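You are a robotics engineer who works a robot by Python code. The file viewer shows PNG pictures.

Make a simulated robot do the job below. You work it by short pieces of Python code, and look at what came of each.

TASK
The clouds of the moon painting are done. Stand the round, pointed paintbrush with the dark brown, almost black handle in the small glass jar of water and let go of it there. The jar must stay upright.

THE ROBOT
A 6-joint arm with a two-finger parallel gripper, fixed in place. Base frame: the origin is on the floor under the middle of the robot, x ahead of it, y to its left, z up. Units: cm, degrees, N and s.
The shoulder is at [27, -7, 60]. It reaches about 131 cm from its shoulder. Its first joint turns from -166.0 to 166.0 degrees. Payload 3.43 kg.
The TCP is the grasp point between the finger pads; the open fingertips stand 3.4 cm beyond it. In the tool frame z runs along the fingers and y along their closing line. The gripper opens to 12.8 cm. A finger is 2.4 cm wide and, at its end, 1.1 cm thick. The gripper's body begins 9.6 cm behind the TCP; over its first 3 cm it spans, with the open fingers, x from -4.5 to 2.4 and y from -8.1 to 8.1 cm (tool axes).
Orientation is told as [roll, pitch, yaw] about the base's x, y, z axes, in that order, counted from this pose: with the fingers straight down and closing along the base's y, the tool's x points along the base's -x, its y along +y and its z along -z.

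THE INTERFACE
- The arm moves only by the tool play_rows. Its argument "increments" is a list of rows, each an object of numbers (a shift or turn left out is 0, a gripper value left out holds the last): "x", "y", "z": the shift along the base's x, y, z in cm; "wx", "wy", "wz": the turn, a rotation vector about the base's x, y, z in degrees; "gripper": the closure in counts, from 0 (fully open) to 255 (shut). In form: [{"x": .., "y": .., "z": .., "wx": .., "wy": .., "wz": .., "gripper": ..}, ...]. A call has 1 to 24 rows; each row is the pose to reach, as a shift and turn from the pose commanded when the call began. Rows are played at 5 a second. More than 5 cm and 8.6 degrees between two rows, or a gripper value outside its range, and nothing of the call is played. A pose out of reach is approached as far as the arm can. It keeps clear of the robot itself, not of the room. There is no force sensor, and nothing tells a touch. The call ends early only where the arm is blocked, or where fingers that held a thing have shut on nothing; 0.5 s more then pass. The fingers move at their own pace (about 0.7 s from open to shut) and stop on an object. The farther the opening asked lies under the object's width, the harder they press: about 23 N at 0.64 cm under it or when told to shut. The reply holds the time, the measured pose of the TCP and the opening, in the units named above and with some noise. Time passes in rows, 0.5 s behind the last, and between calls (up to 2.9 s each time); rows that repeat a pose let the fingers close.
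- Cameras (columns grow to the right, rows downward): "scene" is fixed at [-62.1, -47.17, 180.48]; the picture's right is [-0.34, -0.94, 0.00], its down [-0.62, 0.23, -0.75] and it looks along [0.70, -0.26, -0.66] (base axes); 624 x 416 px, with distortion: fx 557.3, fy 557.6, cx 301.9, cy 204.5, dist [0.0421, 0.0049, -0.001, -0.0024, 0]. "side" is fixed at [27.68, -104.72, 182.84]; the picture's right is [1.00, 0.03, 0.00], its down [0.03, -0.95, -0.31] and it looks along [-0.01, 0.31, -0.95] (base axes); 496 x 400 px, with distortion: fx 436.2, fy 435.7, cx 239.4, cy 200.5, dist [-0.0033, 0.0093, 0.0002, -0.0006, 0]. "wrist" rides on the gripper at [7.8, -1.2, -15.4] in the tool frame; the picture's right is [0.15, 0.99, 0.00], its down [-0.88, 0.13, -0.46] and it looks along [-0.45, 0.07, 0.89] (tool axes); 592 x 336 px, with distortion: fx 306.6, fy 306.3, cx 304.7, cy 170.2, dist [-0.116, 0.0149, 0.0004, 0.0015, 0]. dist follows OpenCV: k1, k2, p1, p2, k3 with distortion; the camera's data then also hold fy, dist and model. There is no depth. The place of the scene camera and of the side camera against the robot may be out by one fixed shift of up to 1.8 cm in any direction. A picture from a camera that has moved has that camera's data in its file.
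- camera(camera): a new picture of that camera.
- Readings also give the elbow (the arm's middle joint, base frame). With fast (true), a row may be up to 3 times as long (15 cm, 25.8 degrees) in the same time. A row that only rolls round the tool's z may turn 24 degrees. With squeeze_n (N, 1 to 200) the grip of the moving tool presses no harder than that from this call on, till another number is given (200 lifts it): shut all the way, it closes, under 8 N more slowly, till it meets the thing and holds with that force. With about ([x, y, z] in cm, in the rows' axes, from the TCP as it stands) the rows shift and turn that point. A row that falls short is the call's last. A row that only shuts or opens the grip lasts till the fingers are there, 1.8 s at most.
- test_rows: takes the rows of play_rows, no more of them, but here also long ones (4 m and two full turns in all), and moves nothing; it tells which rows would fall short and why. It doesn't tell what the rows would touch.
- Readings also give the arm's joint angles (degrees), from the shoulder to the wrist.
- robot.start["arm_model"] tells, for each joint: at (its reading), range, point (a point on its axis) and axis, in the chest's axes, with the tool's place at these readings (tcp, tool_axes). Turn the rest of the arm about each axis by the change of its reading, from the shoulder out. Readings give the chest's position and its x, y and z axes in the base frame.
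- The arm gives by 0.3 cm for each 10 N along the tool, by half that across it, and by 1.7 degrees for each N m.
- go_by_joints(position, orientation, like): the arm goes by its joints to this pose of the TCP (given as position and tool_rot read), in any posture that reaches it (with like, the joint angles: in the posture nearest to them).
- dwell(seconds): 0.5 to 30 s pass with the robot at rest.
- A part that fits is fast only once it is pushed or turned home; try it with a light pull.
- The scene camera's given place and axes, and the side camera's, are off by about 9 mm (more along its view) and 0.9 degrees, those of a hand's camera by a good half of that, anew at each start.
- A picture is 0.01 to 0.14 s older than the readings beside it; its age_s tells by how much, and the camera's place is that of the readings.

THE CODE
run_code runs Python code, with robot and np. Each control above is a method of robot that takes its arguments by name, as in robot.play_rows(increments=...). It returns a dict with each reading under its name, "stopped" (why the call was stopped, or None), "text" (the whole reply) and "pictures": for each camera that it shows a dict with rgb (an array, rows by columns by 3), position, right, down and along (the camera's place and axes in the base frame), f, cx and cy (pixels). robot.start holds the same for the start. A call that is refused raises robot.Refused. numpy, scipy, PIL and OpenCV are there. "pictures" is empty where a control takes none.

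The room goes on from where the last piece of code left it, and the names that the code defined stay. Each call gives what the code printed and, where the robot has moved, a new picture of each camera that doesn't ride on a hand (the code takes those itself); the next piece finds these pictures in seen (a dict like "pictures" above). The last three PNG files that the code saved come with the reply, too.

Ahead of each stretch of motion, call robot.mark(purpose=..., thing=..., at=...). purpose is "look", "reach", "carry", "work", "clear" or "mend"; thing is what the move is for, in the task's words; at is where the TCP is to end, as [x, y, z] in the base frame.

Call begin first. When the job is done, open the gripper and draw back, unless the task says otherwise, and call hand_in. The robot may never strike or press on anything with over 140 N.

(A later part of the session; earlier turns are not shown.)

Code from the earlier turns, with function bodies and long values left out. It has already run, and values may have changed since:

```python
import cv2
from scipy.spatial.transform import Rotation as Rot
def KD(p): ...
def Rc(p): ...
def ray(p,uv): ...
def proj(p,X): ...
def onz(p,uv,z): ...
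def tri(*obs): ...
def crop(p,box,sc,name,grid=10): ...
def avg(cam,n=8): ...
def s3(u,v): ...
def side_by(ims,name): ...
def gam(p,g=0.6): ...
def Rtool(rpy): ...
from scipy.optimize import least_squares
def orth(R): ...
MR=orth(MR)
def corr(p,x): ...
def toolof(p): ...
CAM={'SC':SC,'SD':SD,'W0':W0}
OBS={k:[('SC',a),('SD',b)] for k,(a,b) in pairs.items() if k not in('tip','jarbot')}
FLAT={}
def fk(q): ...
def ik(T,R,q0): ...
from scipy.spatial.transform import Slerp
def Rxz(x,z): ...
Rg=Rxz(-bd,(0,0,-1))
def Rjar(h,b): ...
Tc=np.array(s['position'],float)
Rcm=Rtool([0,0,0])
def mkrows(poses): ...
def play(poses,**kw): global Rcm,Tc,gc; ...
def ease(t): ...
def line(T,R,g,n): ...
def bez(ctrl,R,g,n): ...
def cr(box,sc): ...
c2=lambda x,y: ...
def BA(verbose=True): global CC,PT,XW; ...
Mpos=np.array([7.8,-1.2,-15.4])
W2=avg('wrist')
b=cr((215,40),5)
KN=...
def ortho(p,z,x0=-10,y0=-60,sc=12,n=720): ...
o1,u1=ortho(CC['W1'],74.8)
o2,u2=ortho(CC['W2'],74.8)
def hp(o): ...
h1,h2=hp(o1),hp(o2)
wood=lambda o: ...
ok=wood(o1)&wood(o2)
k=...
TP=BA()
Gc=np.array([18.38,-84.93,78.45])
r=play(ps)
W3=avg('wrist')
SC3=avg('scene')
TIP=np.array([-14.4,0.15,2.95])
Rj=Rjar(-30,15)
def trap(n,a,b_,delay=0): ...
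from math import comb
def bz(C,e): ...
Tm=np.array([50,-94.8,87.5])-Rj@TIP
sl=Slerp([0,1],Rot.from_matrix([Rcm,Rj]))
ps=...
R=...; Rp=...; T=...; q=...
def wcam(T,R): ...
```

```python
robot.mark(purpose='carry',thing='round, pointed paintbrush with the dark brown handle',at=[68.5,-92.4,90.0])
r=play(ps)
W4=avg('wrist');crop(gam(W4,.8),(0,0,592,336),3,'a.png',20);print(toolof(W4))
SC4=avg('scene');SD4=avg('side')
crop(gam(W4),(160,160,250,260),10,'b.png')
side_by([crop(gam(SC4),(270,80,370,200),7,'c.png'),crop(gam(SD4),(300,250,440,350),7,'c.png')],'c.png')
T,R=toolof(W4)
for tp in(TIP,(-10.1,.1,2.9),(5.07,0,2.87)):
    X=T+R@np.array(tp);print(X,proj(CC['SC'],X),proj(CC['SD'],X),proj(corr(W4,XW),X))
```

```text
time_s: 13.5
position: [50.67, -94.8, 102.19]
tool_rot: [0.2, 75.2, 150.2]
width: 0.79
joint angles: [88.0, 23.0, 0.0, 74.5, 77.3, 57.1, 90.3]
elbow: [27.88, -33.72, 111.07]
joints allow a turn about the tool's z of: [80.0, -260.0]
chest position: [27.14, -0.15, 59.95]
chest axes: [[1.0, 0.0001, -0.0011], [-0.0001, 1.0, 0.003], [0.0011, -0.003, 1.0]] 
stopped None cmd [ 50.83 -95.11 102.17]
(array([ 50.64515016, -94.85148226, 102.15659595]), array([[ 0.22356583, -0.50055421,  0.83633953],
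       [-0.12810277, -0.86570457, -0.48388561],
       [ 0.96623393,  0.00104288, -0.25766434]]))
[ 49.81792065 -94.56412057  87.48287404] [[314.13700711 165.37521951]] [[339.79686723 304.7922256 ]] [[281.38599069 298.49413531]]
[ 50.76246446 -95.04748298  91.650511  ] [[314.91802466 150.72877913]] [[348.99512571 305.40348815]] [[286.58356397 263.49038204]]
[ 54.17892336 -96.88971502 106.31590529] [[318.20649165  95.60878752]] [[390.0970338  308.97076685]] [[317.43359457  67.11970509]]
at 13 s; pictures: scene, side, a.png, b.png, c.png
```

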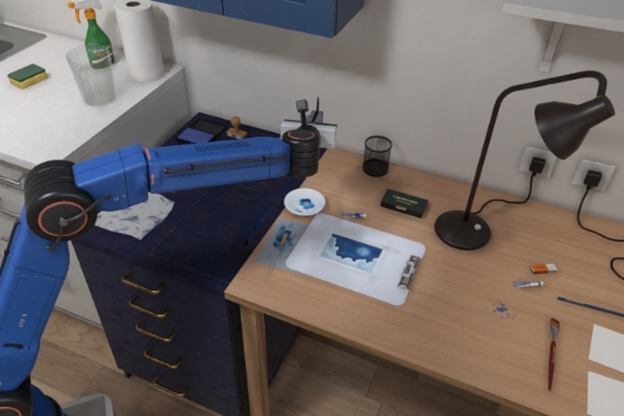

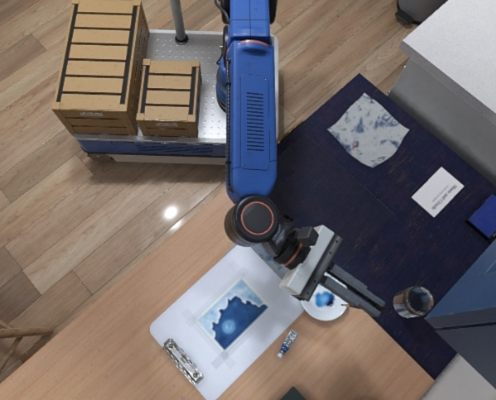

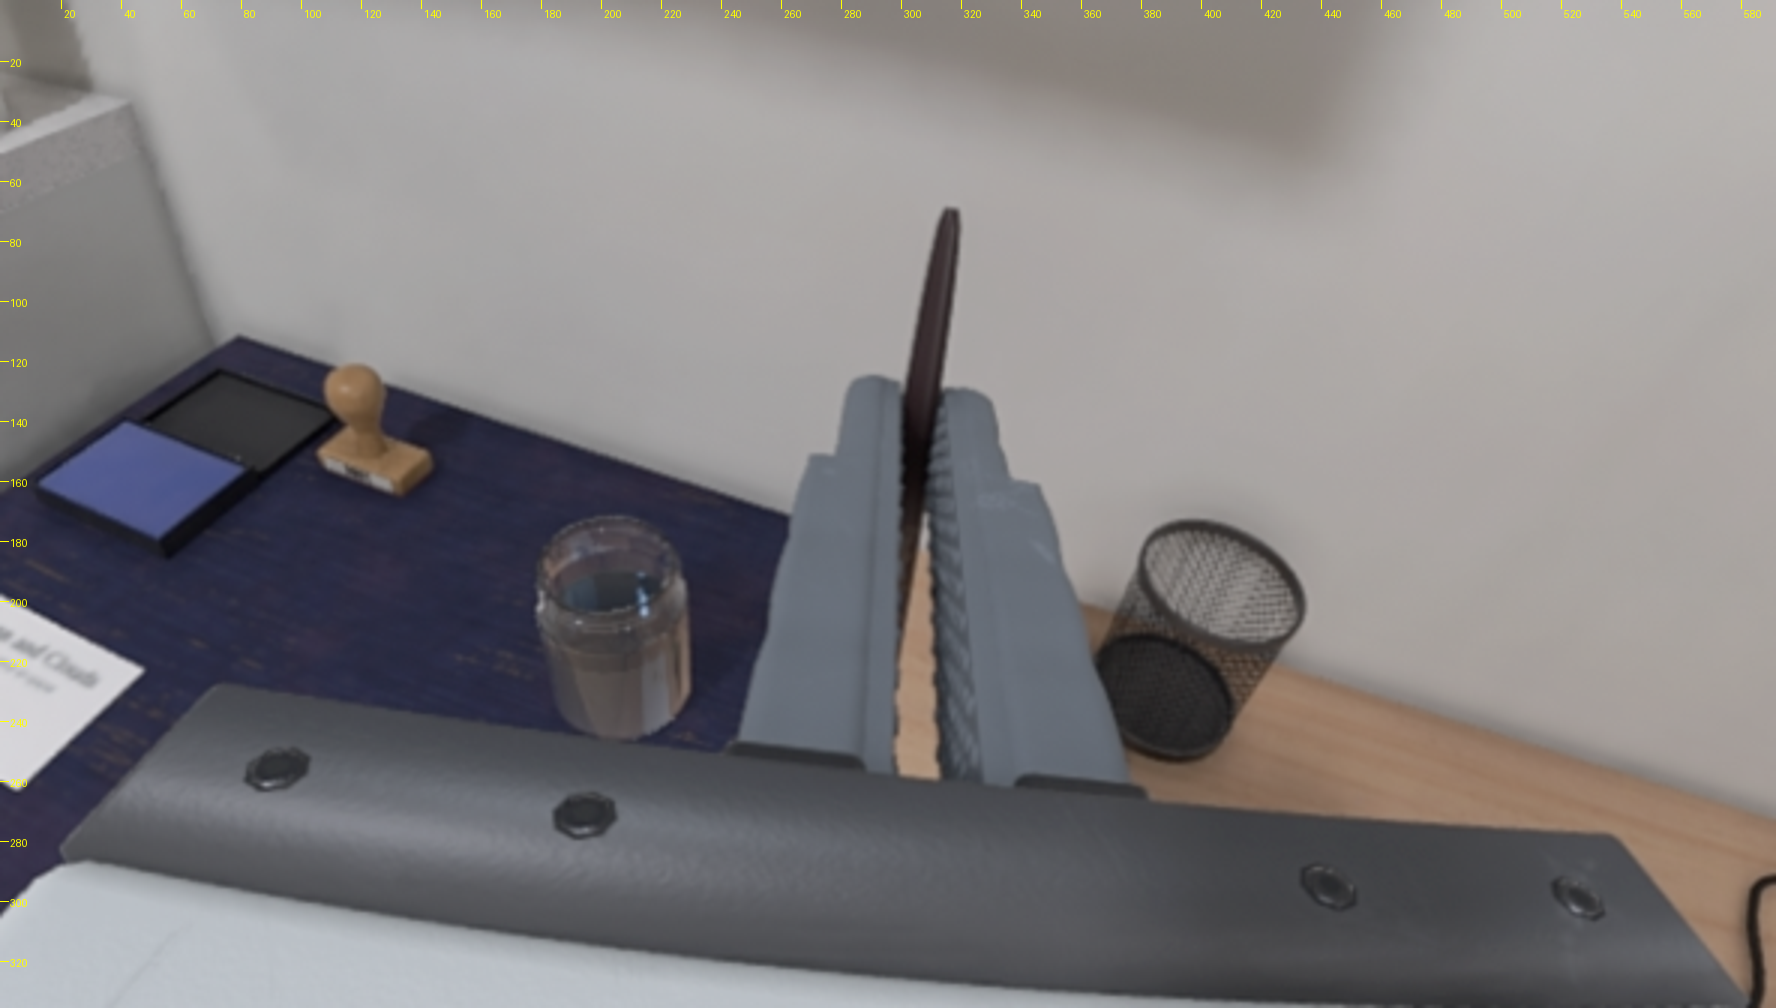

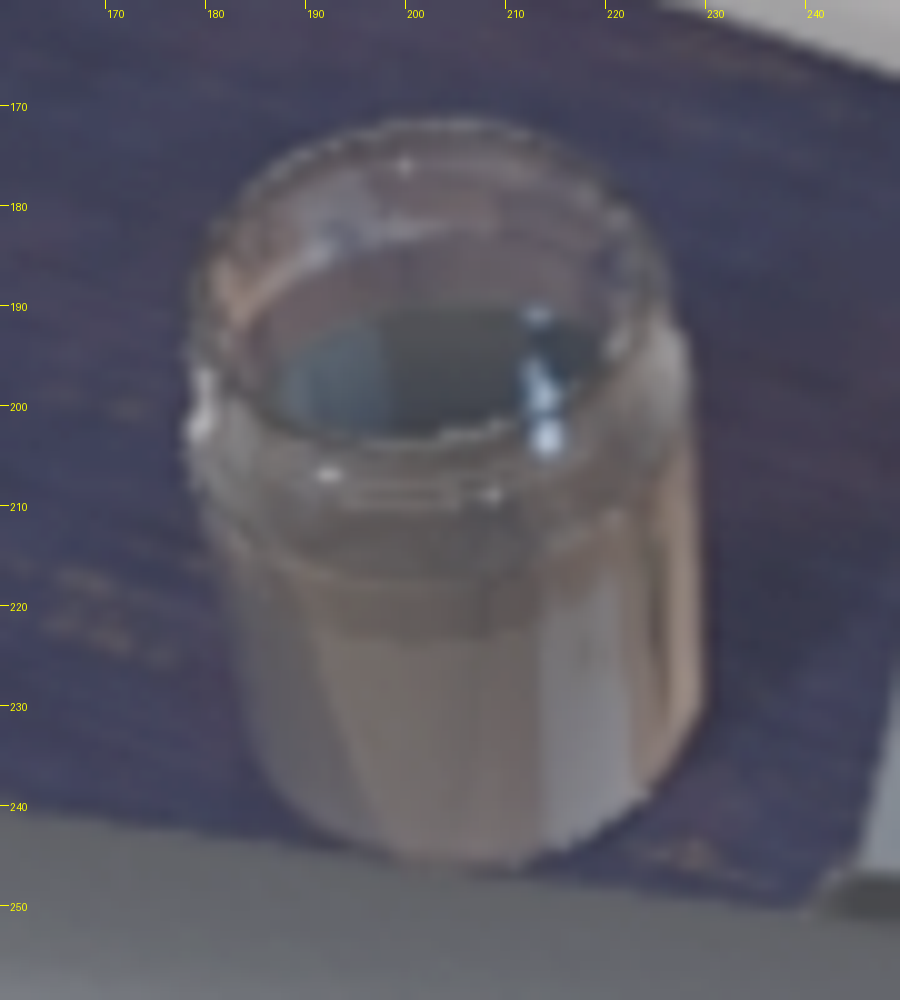

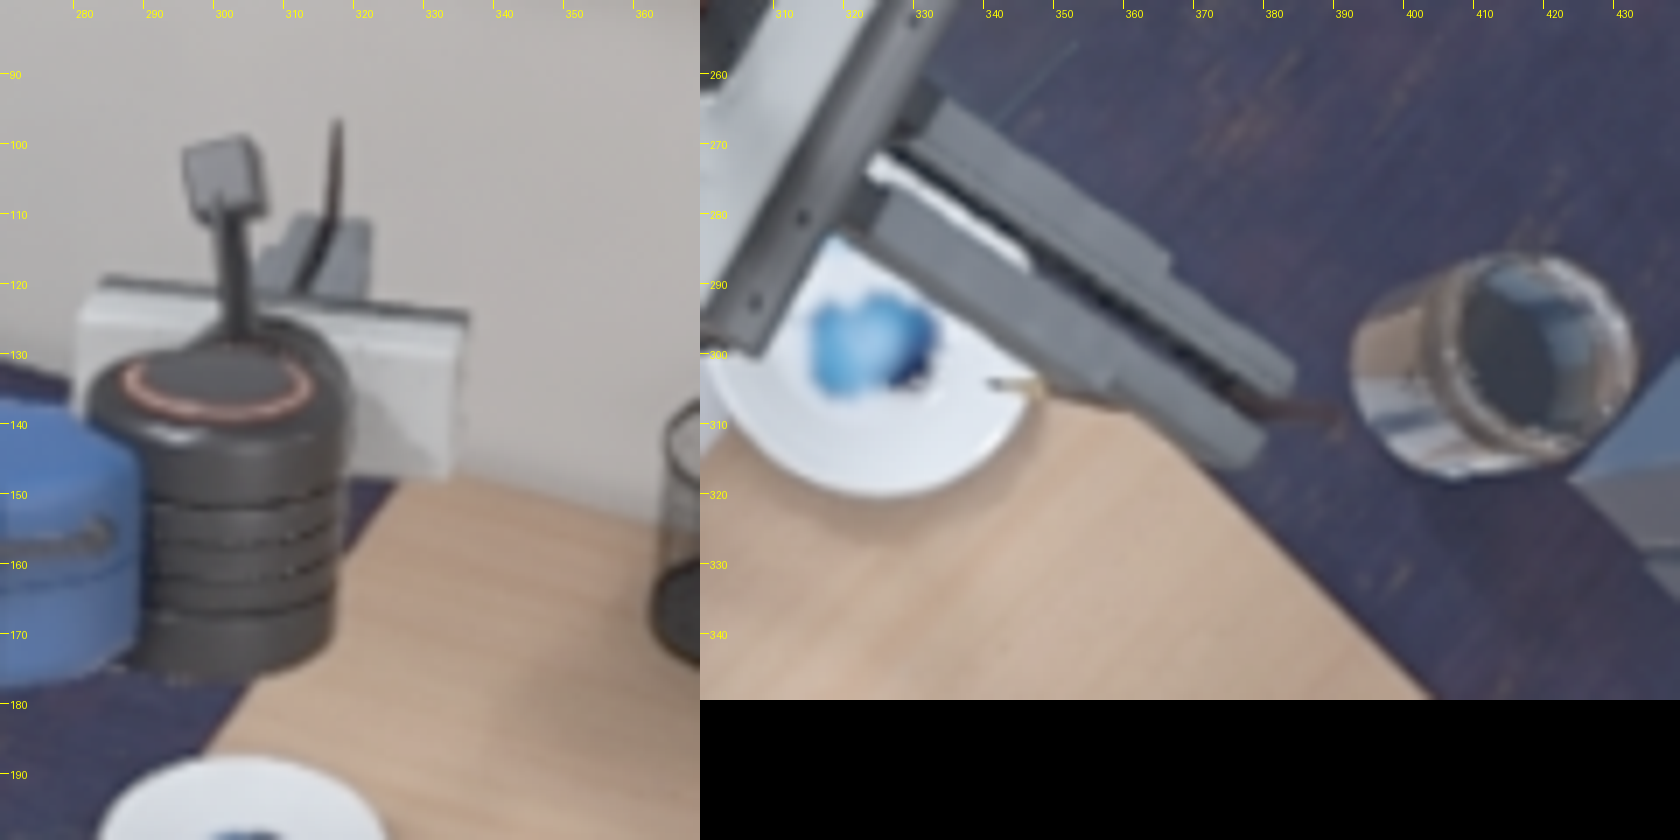

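```python
CAM['W4']=W4;CC['W4']=corr(W4,XW)
OBS['card3'].append(('W4',s3(148,669)));OBS['card2'].append(('W4',s3(17,792)))
OBS['cabback']=[('SC',s3(597,336)),('W4',s3(238,335))];FLAT['cabback']='cab'
OBS['knob']=[('SC',s3(706,362)),('W4',s3(355,390))]
OBS['padnear']=[('SC',s3(614,436)),('W4',s3(162,540)),('SD',s3(1405,660))]
OBS['cuptop']=[('SC',s3(1135,431)),('W4',s3(1222,583))]
OBS.pop('jartop',None)
KN+=[('SC','W4',(5.0,0,2.9),(317.7,96.3),.7),('SD','W4',(5.0,0,2.9),(391,308.7),.9),('SD','W4',(-10.1,.1,2.9),(349,305.2),.9)]
for n in [n for n in OBS if n[0]=='_']: OBS.pop(n);FLAT.pop(n)
TP=BA()
b=cr((160,160),10);ca=cr((260,125),14);cb=lambda x,y:cr((385,275),14)(x-700,y)
rimW=[b(*p) for p in[(440,122),(330,143),(250,195),(207,270),(205,340),(250,410),(330,442),(420,444),(510,424),(590,380),(645,315),(650,260),(610,195),(530,138)]]
rimS=[cb(*p) for p in[(1022,330),(1035,240),(1090,175),(1170,165),(1270,205),(1350,295),(1375,390),(1335,485),(1230,533),(1130,510),(1050,430)]]
baseW=[b(*p) for p in[(252,755),(290,810),(350,848),(450,867),(520,863),(590,835),(650,795),(695,730)]]
baseC=[ca(*p) for p in[(212,612),(260,645),(340,657),(420,650),(480,612)]]
baseS=[cb(*p) for p in[(812,380),(820,450),(870,530),(940,585),(1010,607),(830,300)]]
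def f(x):
    cx,cy,zt,rt,zb,rb=x;o=[]
    for c,pts,z,rr,sg in(('W4',rimW,zt,rt,.1),('SD',rimS,zt,rt,.2),('W4',baseW,zb,rb,.1),('SC',baseC,zb,rb,.3),('SD',baseS,zb,rb,.2)):
        o+=[(np.linalg.norm(onz(CC[c],uv,z)[:2]-[cx,cy])-rr)/sg for uv in pts]
    return o
o=least_squares(f,[68.6,-92.3,83,2.7,74.7,3.3]);print(o.x,np.round(o.fun,1));JAR=o.x
T,R=TP['W4'];print('tip in SD',proj(CC['SD'],T+R@TIP), 'offset',T-Tc,Rot.from_matrix(R@Rcm.T).as_rotvec(degrees=True),T+R@TIP-(Tc+Rcm@TIP))
```

```text
cost 19.94592947521551
[[ 0.66  0.07 -0.26 -0.05 -0.91  0.02]
 [ 1.04 -0.22  0.68 -0.52 -0.05 -0.07]
 [-0.02 -0.03  0.33  0.43 -0.25  0.06]
 [-0.01  0.01  0.05  0.01  0.02 -0.02]
 [-0.07  0.03 -0.02  0.05 -0.02 -0.02]
 [ 0.02 -0.01 -0.03 -0.03 -0.04 -0.01]
 [-0.02  0.01  0.01  0.03  0.03  0.05]]
['cab', 'desk', 'paint'] [74.59388579 74.76999949 75.25838673] [0.1828772  0.1651183  0.14750313]
{'W0': array([-15.71, -54.01, 105.81]), 'W1': array([ 18.1 , -84.85,  92.23]), 'W2': array([ 18.2 , -84.87,  81.69]), 'W4': array([ 50.65, -94.83, 102.13])}
butt [ 16.94 -79.89  75.71] [0.08 0.08 0.25] [('SC', [-0.1, -0.1]), ('SD', [0.0, 0.2]), ('W1', [-0.1, 0.1]), ('W2', [0.0, -0.1])]
ferrule [ 20.83 -94.57  75.65] [0.09 0.13 0.19] [('SC', [-0.3, -0.1]), ('SD', [0.0, 0.1]), ('W1', [0.1, 0.1]), ('W2', [-0.2, -0.1])]
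paintTL [ 35.2  -94.29  75.26] [0.16 0.14 0.15] [('SC', [-0.1, 0.0]), ('SD', [-0.0, 0.1])]
paintBL [ 28.58 -87.8   75.26] [0.11 0.09 0.15] [('SC', [0.1, -0.2]), ('SD', [-0.1, -0.0]), ('W1', [-0.0, -0.1]), ('W2', [0.0, 0.0])]
paintBR [ 18.56 -97.93  75.26] [0.1  0.12 0.15] [('SC', [-0.1, -0.4]), ('SD', [0.3, 0.0]), ('W1', [-0.3, -0.1])]
paintTR [  25.07 -104.33   75.26] [0.12 0.14 0.15] [('SC', [0.0, 0.3]), ('SD', [0.4, -0.0]), ('W1', [-0.1, 0.0])]
moon [ 25.98 -99.18  75.26] [0.11 0.13 0.15] [('SC', [-0.1, 0.2]), ('SD', [0.1, 0.0]), ('W1', [-0.0, 0.0])]
dish [ 48.57 -91.41  76.58] [0.21 0.15 0.31] [('SC', [0.2, 0.0]), ('SD', [0.1, -0.1])]
tubecap [  38.   -105.18   75.76] [0.18 0.16 0.31] [('SC', [-0.2, -0.0]), ('SD', [-0.1, 0.1])]
card1 [ 81.24 -55.93  74.59] [0.32 0.21 0.19] [('SC', [0.1, -0.2]), ('SD', [-0.1, -0.1])]
card2 [ 72.38 -64.88  74.59] [0.24 0.16 0.19] [('SC', [-0.2, -0.4]), ('SD', [-0.4, -0.4]), ('W4', [0.2, -0.1])]
card3 [ 77.84 -70.36  74.6 ] [0.27 0.16 0.19] [('SC', [0.1, 0.3]), ('SD', [0.2, 0.6]), ('W4', [-0.3, 0.0])]
card4 [ 86.73 -61.26  74.59] [0.34 0.21 0.19] [('SC', [0.3, 0.1]), ('SD', [0.1, -0.2])]
deskback [  73.54 -109.26   74.77] [0.27 0.19 0.17] [('SC', [0.4, -0.4]), ('SD', [-0.0, -0.3])]
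cupb [ 53.08 -99.54 122.32] [0.23 0.17 0.25] [('SC', [-0.2, -0.1]), ('SD', [-0.1, 0.1])]
counter [ 67.66 -28.41  90.58] [0.28 0.24 0.3 ] [('SC', [-0.2, -0.2]), ('SD', [-0.1, 0.2])]
towel1 [ 33.02 -71.66  74.77] [0.13 0.1  0.17] [('SC', [-0.7, 0.1]), ('SD', [0.3, 0.1]), ('W1', [-0.4, -0.2]), ('W2', [0.1, 0.2])]
towel2 [ 46.4  -83.17  74.77] [0.18 0.1  0.17] [('SC', [0.4, -0.0]), ('SD', [0.0, 0.1]), ('W1', [0.0, 0.0]), ('W2', [0.1, -0.2])]
dot [ 46.18 -89.23  75.25] [0.19 0.11 0.19] [('SC', [0.0, 0.6]), ('SD', [-0.1, 0.1]), ('W1', [0.1, 0.2]), ('W2', [0.1, -0.0])]
sp1 [ 44.42 -75.32  74.59] [0.17 0.11 0.18] [('SC', [0.2, 0.4]), ('SD', [-0.0, 0.1]), ('W1', [0.2, 0.0])]
sp2 [ 42.12 -75.8   74.59] [0.16 0.1  0.18] [('SC', [0.1, 0.4]), ('SD', [-0.1, -0.2]), ('W1', [0.1, 0.2])]
sp3 [ 39.7  -71.45  74.6 ] [0.15 0.11 0.18] [('SC', [0.3, 0.5]), ('SD', [0.2, 0.2]), ('W1', [0.1, -0.1])]
deskfront [ 26.09 -61.91  74.77] [0.16 0.14 0.17] [('SC', [0.1, -0.1]), ('SD', [-0.1, -0.1])]
tip [ 22.01 -98.67  75.58] [0.11 0.14 0.22] [('SC', [0.7, -0.3]), ('SD', [-0.1, -0.1]), ('W1', [0.2, -0.2])]
cabback [108.06 -74.26  74.59] [0.48 0.21 0.19] [('SC', [-0.0, -0.1]), ('W4', [0.0, 0.1])]
knob [ 89.59 -82.7   80.51] [0.8  0.17 0.53] [('SC', [-0.1, -0.3]), ('W4', [0.0, 0.1])]
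padnear [ 85.75 -71.16  75.91] [0.39 0.18 0.31] [('SC', [-0.1, 0.1]), ('W4', [-0.1, -0.0]), ('SD', [-0.0, 0.2])]
cuptop [  57.43 -118.16   84.18] [0.29 0.37 0.36] [('SC', [-0.1, 0.2]), ('W4', [0.0, -0.1])]
[ 68.6015262  -92.33194007  83.71314804   2.85270683  74.98615011
   3.34572549] [ 0.8  0.8  0.2 -0.4  0.2  1.3  0.7 -0.4 -0.8 -0.6  0.2 -0.1 -1.3  0.1
  0.3  0.6  0.8 -0.4 -1.8 -1.8 -0.9 -0.2  0.6  0.9  0.7  0.3 -0.1 -0.6
 -1.1 -0.5 -0.7 -0.1  0.2  0.6  1.1  0.8  1.3  0.8 -0.1  0.4  0.5  0.8
  0.9 -0.3]
tip in SD [[339.99036005 304.50592901]] offset [-0.18236005  0.28193619 -0.03905763] [-0.08041565  0.01458206  0.01197672] [-0.18615678  0.26116751 -0.03926355]
at 13 s; pictures: none, as the robot has not moved
```

```python
off=np.array([-0.22,0.26,-0.04]);h=np.array([np.cos(np.radians(-30)),np.sin(np.radians(-30)),0])
J=lambda a,z:np.array([JAR[0],JAR[1],z])+a*h
p0=Tc+Rcm@TIP+off;cn=J(0.8,87.5);pe=J(-2.1,75.6)
pa=cn+(p0-cn)/np.linalg.norm(p0-cn)*4.5;pb=cn+(pe-cn)/np.linalg.norm(pe-cn)*3.2
path=np.array([p0+(pa-p0)*t for t in np.linspace(0,1,100)[:-1]]+[bz([pa,cn,pb],t) for t in np.linspace(0,1,100)[:-1]]+[pb+(pe-pb)*t for t in np.linspace(0,1,100)])
S=np.r_[0,np.cumsum(np.linalg.norm(np.diff(path,axis=0),axis=1))]
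v=np.interp(S,[0,S[99]-4,S[150],S[-1]],[2,2,1,1]);tt=np.r_[0,np.cumsum(np.diff(S)/v[1:])];tt/=tt[-1]
ps=[];q=np.array(r['joint angles'])
for e in trap(22,3,5):
    tip=np.array([np.interp(e,tt,path[:,i]) for i in range(3)])
    R=Rjar(-30,15+9*np.clip((87-tip[2])/(87-75.6),0,1));T=tip-off-R@TIP;ps.append((T,R,255))
    q,c=ik(T,R,q);x=tip+R[:,0]*(83.7-tip[2])/R[2,0]
    print(tip.round(1),'rim x',round((x-J(0,0))@h,2),'cam',(T+R@Mpos).round(0),'wr',fk(q)[2][5].round(0),q.round(0))
t=robot.test_rows(increments=mkrows(ps))['text'];print(t)
assert 'every row' in t
robot.mark(purpose='carry',thing='round, pointed paintbrush with the dark brown handle',at=[float(v) for v in ps[-1][0]])
r=play(ps)
W5=avg('wrist');crop(gam(W5,.7),(0,0,592,336),3,'a.png',20);T,R=toolof(W5);print(T,T+R@TIP)
SC5=avg('scene');SD5=avg('side')
side_by([crop(gam(SC5),(230,80,330,200),7,'c.png'),crop(gam(SD5),(360,250,460,350),8,'c.png')],'c.png')
```

```text
[ 50.2 -94.5  87.5] rim x -15.87 cam [ 41. -88. 114.] wr [ 30. -83. 109.] [87. 24. -0. 74. 77. 57. 91.]
[ 51.4 -94.4  87.5] rim x -14.86 cam [ 42. -87. 114.] wr [ 31. -83. 109.] [87. 24. -0. 74. 77. 56. 91.]
[ 53.5 -94.2  87.5] rim x -13.17 cam [ 44. -87. 114.] wr [ 34. -83. 109.] [85. 23. -0. 74. 77. 54. 91.]
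[ 55.9 -94.   87.5] rim x -11.15 cam [ 46. -87. 114.] wr [ 36. -82. 109.] [83. 24.  0. 74. 77. 52. 92.]
[ 58.4 -93.7  87.5] rim x -9.13 cam [ 49. -87. 114.] wr [ 38. -82. 109.] [81. 24.  0. 74. 77. 51. 93.]
[ 60.9 -93.5  87.5] rim x -7.11 cam [ 51. -87. 114.] wr [ 41. -82. 109.] [79. 24. -0. 74. 77. 49. 93.]
[ 63.1 -93.3  87.5] rim x -5.27 cam [ 54. -86. 114.] wr [ 43. -82. 109.] [78. 24. -0. 73. 76. 47. 94.]
[ 65.  -93.1  87.5] rim x -3.7 cam [ 56. -86. 114.] wr [ 45. -82. 109.] [76. 24. -0. 73. 76. 46. 95.]
[ 66.6 -93.   87.3] rim x -2.35 cam [ 57. -86. 114.] wr [ 47. -81. 109.] [75. 25. -0. 72. 76. 45. 95.]
[ 67.9 -92.8  86.8] rim x -1.23 cam [ 58. -86. 113.] wr [ 48. -81. 108.] [74. 25. -0. 73. 76. 44. 95.]
[ 68.6 -92.6  85.8] rim x -0.48 cam [ 60. -86. 112.] wr [ 49. -81. 107.] [73. 25. -0. 73. 75. 43. 95.]
[ 68.7 -92.4  84.6] rim x -0.19 cam [ 60. -86. 111.] wr [ 49. -81. 107.] [73. 25.  0. 74. 75. 43. 95.]
[ 68.4 -92.2  83.4] rim x -0.1 cam [ 60. -86. 110.] wr [ 49. -81. 106.] [73. 26. -0. 74. 74. 42. 95.]
[ 68.2 -92.1  82.2] rim x 0.02 cam [ 60. -86. 109.] wr [ 49. -81. 105.] [73. 26.  0. 75. 74. 42. 95.]
[ 67.9 -91.9  81. ] rim x 0.18 cam [ 60. -86. 108.] wr [ 50. -81. 104.] [73. 26.  0. 76. 73. 42. 94.]
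[ 67.7 -91.8  79.8] rim x 0.39 cam [ 60. -86. 107.] wr [ 50. -81. 103.] [73. 26. -0. 77. 73. 42. 94.]
[ 67.4 -91.6  78.6] rim x 0.65 cam [ 61. -86. 106.] wr [ 50. -81. 102.] [73. 26.  0. 77. 72. 42. 94.]
[ 67.2 -91.5  77.5] rim x 0.92 cam [ 61. -86. 105.] wr [ 50. -81. 102.] [73. 26.  0. 78. 72. 41. 94.]
[ 67.  -91.4  76.7] rim x 1.16 cam [ 61. -86. 104.] wr [ 50. -81. 101.] [73. 27. -0. 78. 72. 41. 94.]
[ 66.9 -91.3  76.1] rim x 1.35 cam [ 61. -86. 104.] wr [ 50. -82. 101.] [73. 27. -0. 79. 71. 41. 94.]
[ 66.8 -91.3  75.7] rim x 1.47 cam [ 61. -86. 103.] wr [ 50. -82. 100.] [73. 27. -0. 79. 71. 41. 94.]
[ 66.8 -91.3  75.6] rim x 1.51 cam [ 61. -87. 103.] wr [ 50. -82. 100.] [73. 27. -0. 79. 71. 41. 94.]
every row is in reach
time_s: 18.2
position: [69.69, -92.75, 90.02]
tool_rot: [0.6, 65.9, 150.5]
width: 0.79
joint angles: [72.9, 26.0, 0.0, 79.5, 71.3, 40.9, 93.2]
elbow: [35.57, -35.13, 109.63]
joints allow a turn about the tool's z of: [80.0, -260.0]
chest position: [27.15, -0.15, 59.94]
chest axes: [[1.0, 0.0, -0.0014], [0.0, 1.0, 0.0031], [0.0014, -0.0031, 1.0]] 
stopped None cmd [ 69.82 -92.99  89.99]
[ 69.78601758 -92.72910368  90.04421217] [ 66.9320275  -91.34053647  75.69110722]
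at 18 s; pictures: scene, side, a.png, c.png
```

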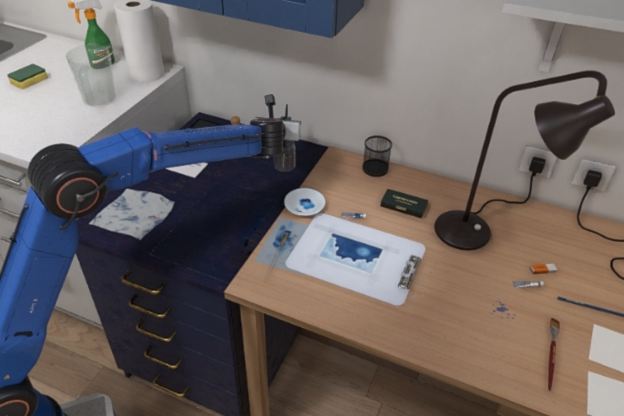

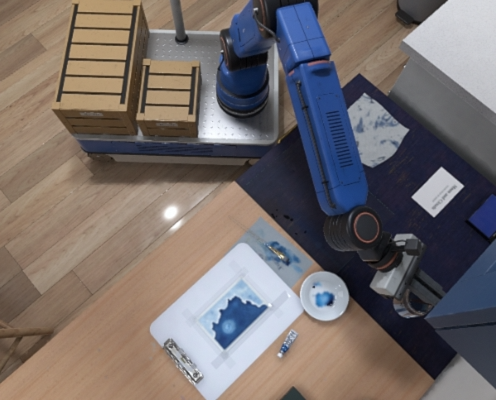

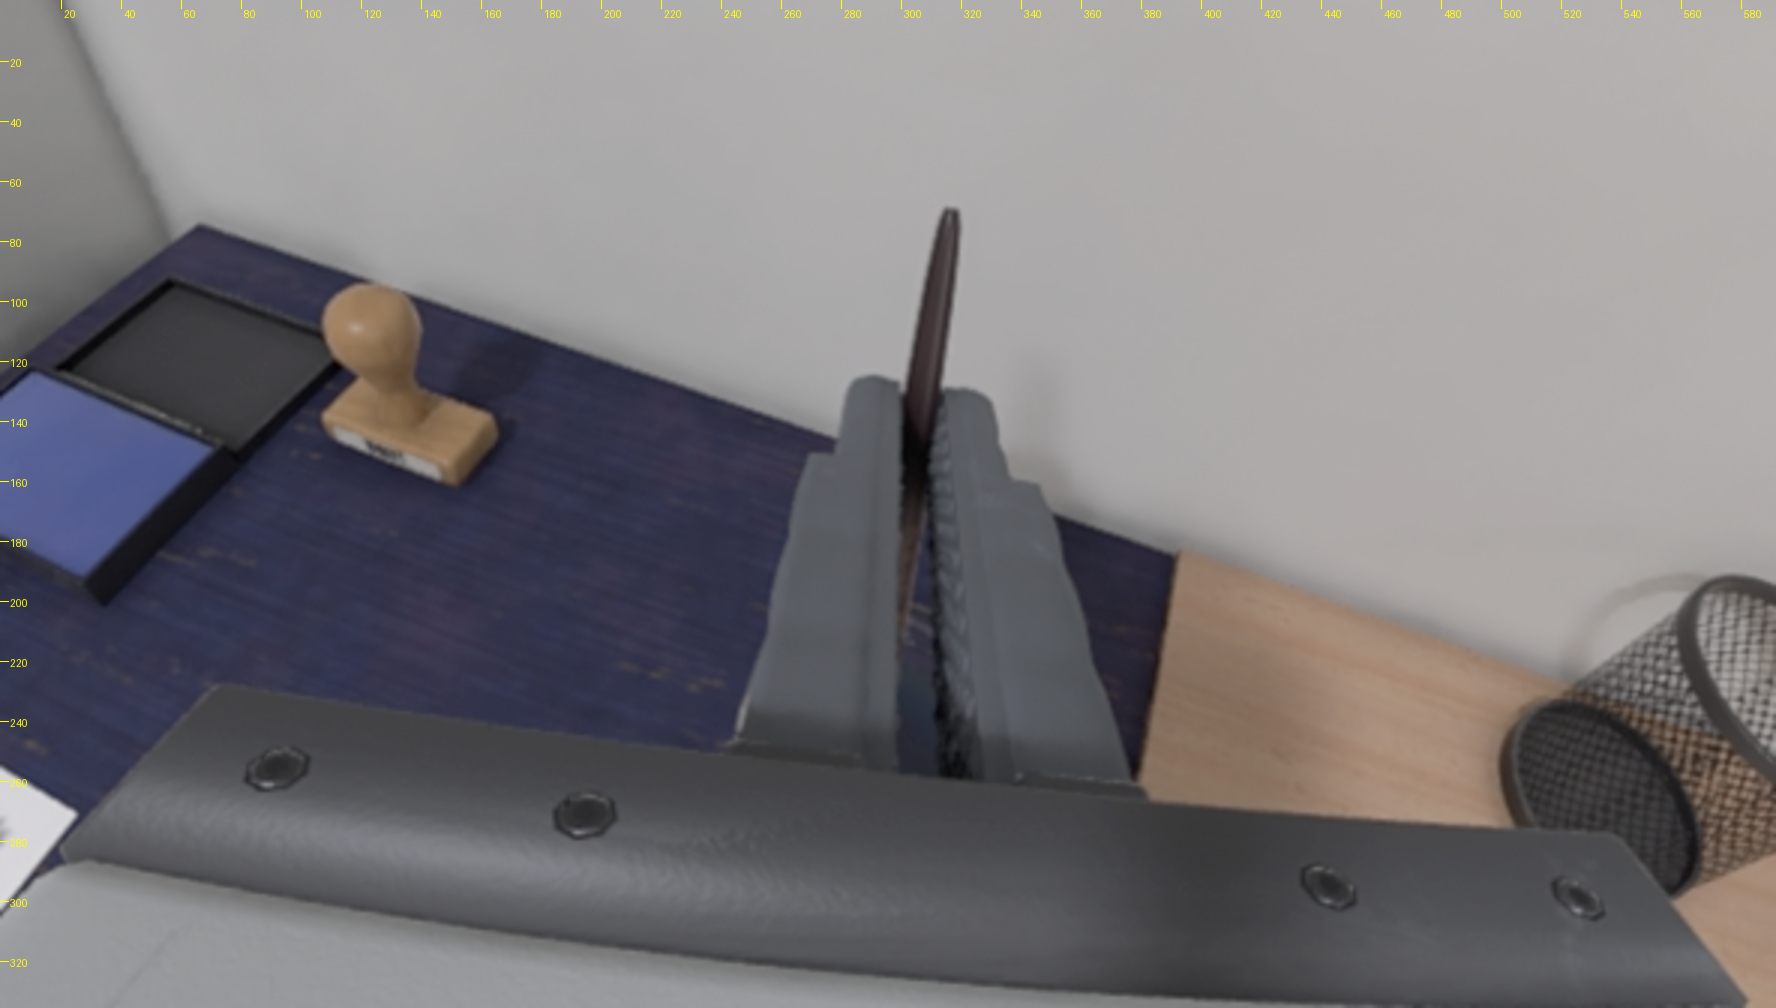

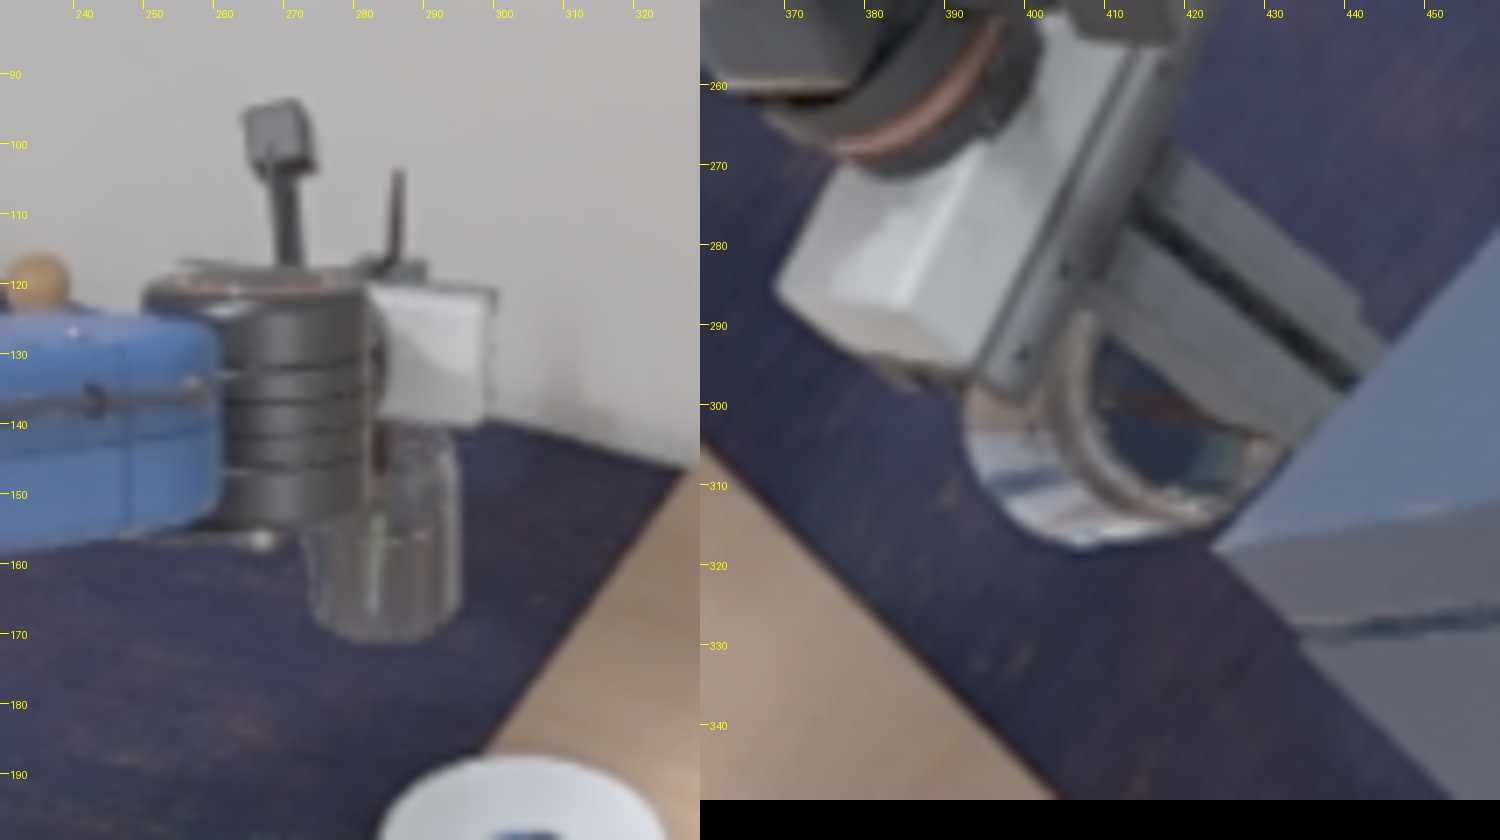

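```python
Tb=Tc-Rcm[:,2]*17+np.array([0,0,1.])
robot.mark(purpose='clear',thing='round, pointed paintbrush with the dark brown handle',at=[float(v) for v in Tb])
ps=[(Tc,Rcm,215),(Tc,Rcm,170)]+[(Tc+(Tb-Tc)*e,Rcm,max(0,170-30*(i+1))) for i,e in enumerate(ease(np.arange(1,10)/9))]
r=play(ps)
W6=avg('wrist',4);crop(gam(W6,.7),(0,0,592,336),3,'a.png',20)
SC6=avg('scene');SD6=avg('side')
side_by([crop(gam(SC6),(230,80,330,200),7,'c.png'),crop(gam(SD6),(360,250,460,350),8,'c.png')],'c.png')
```

```text
time_s: 21.5
position: [56.15, -85.07, 98.11]
tool_rot: [0.2, 66.2, 150.1]
width: 12.77
joint angles: [82.0, 14.0, 0.0, 88.2, 69.3, 50.3, 93.4]
elbow: [29.66, -24.89, 114.59]
joints allow a turn about the tool's z of: [70.0, -260.0]
chest position: [27.14, -0.13, 59.95]
chest axes: [[1.0, 0.0, -0.0012], [0.0, 1.0, 0.0026], [0.0012, -0.0026, 1.0]] 
stopped None cmd [ 56.37 -85.23  97.91]
at 22 s; pictures: scene, side, a.png, c.png
```

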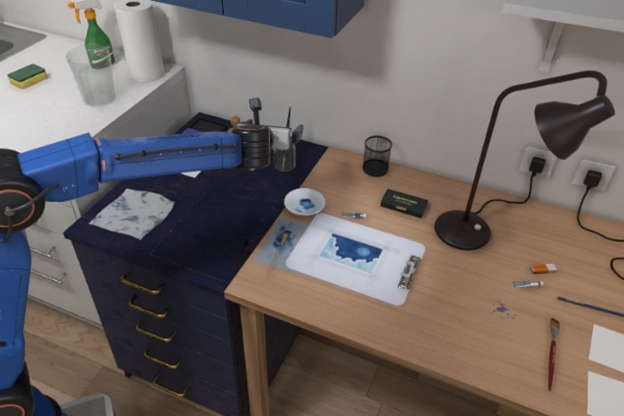

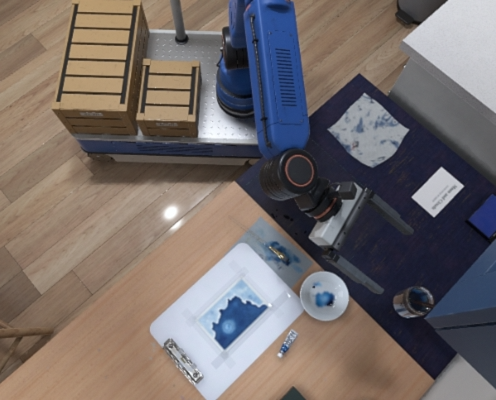

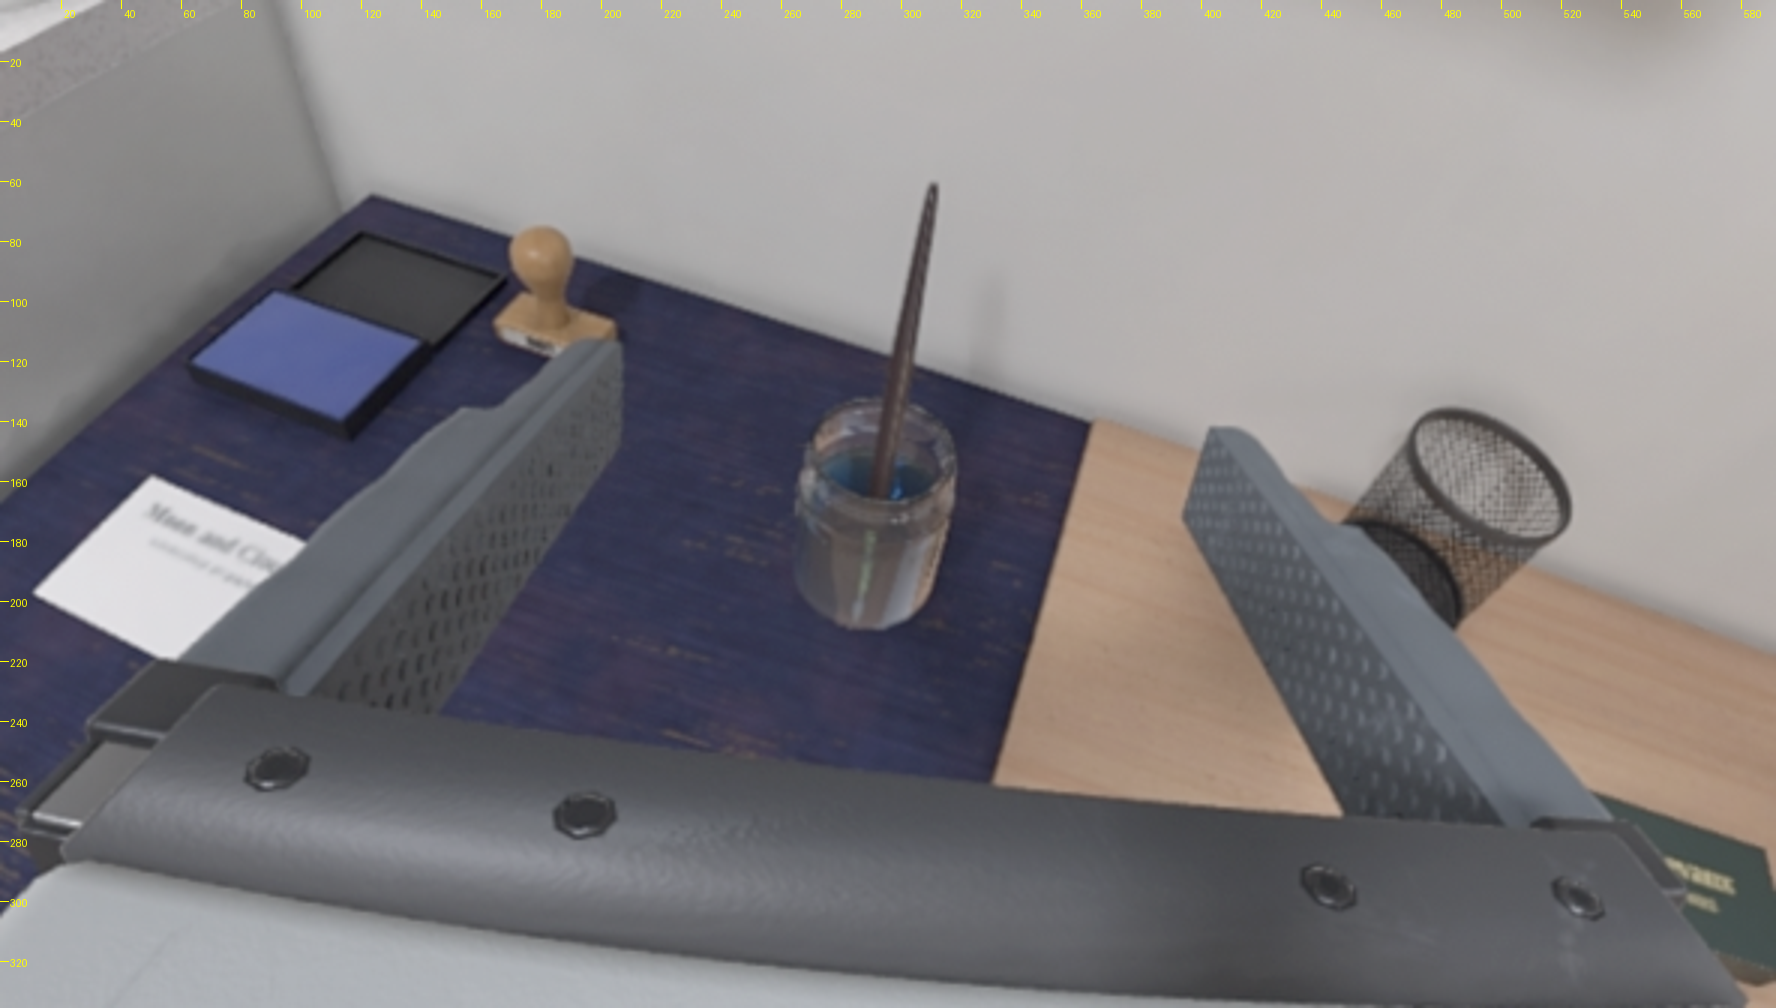

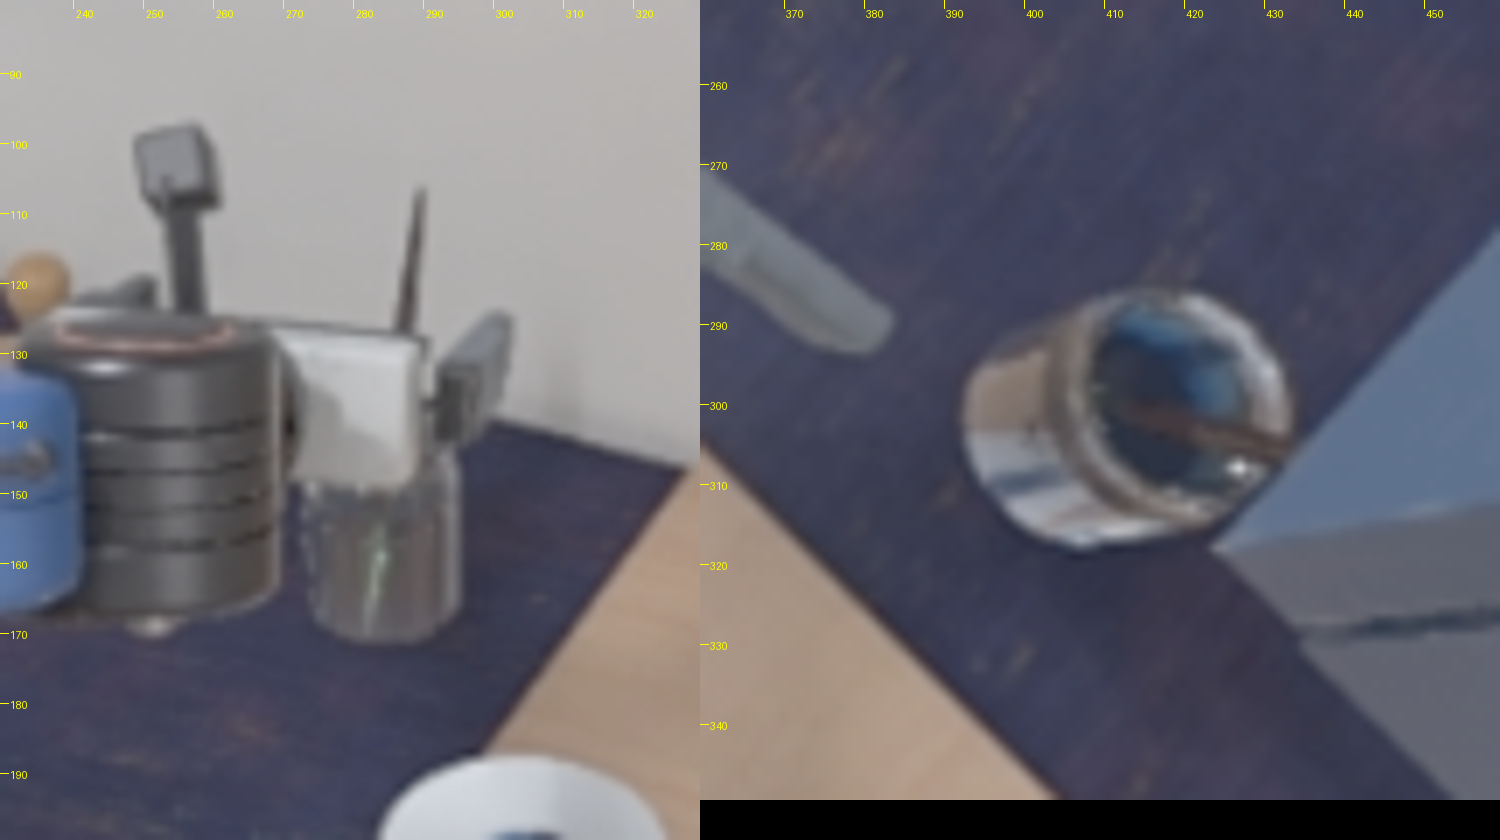

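Request:
hand_in()

```text
Handed in.
```

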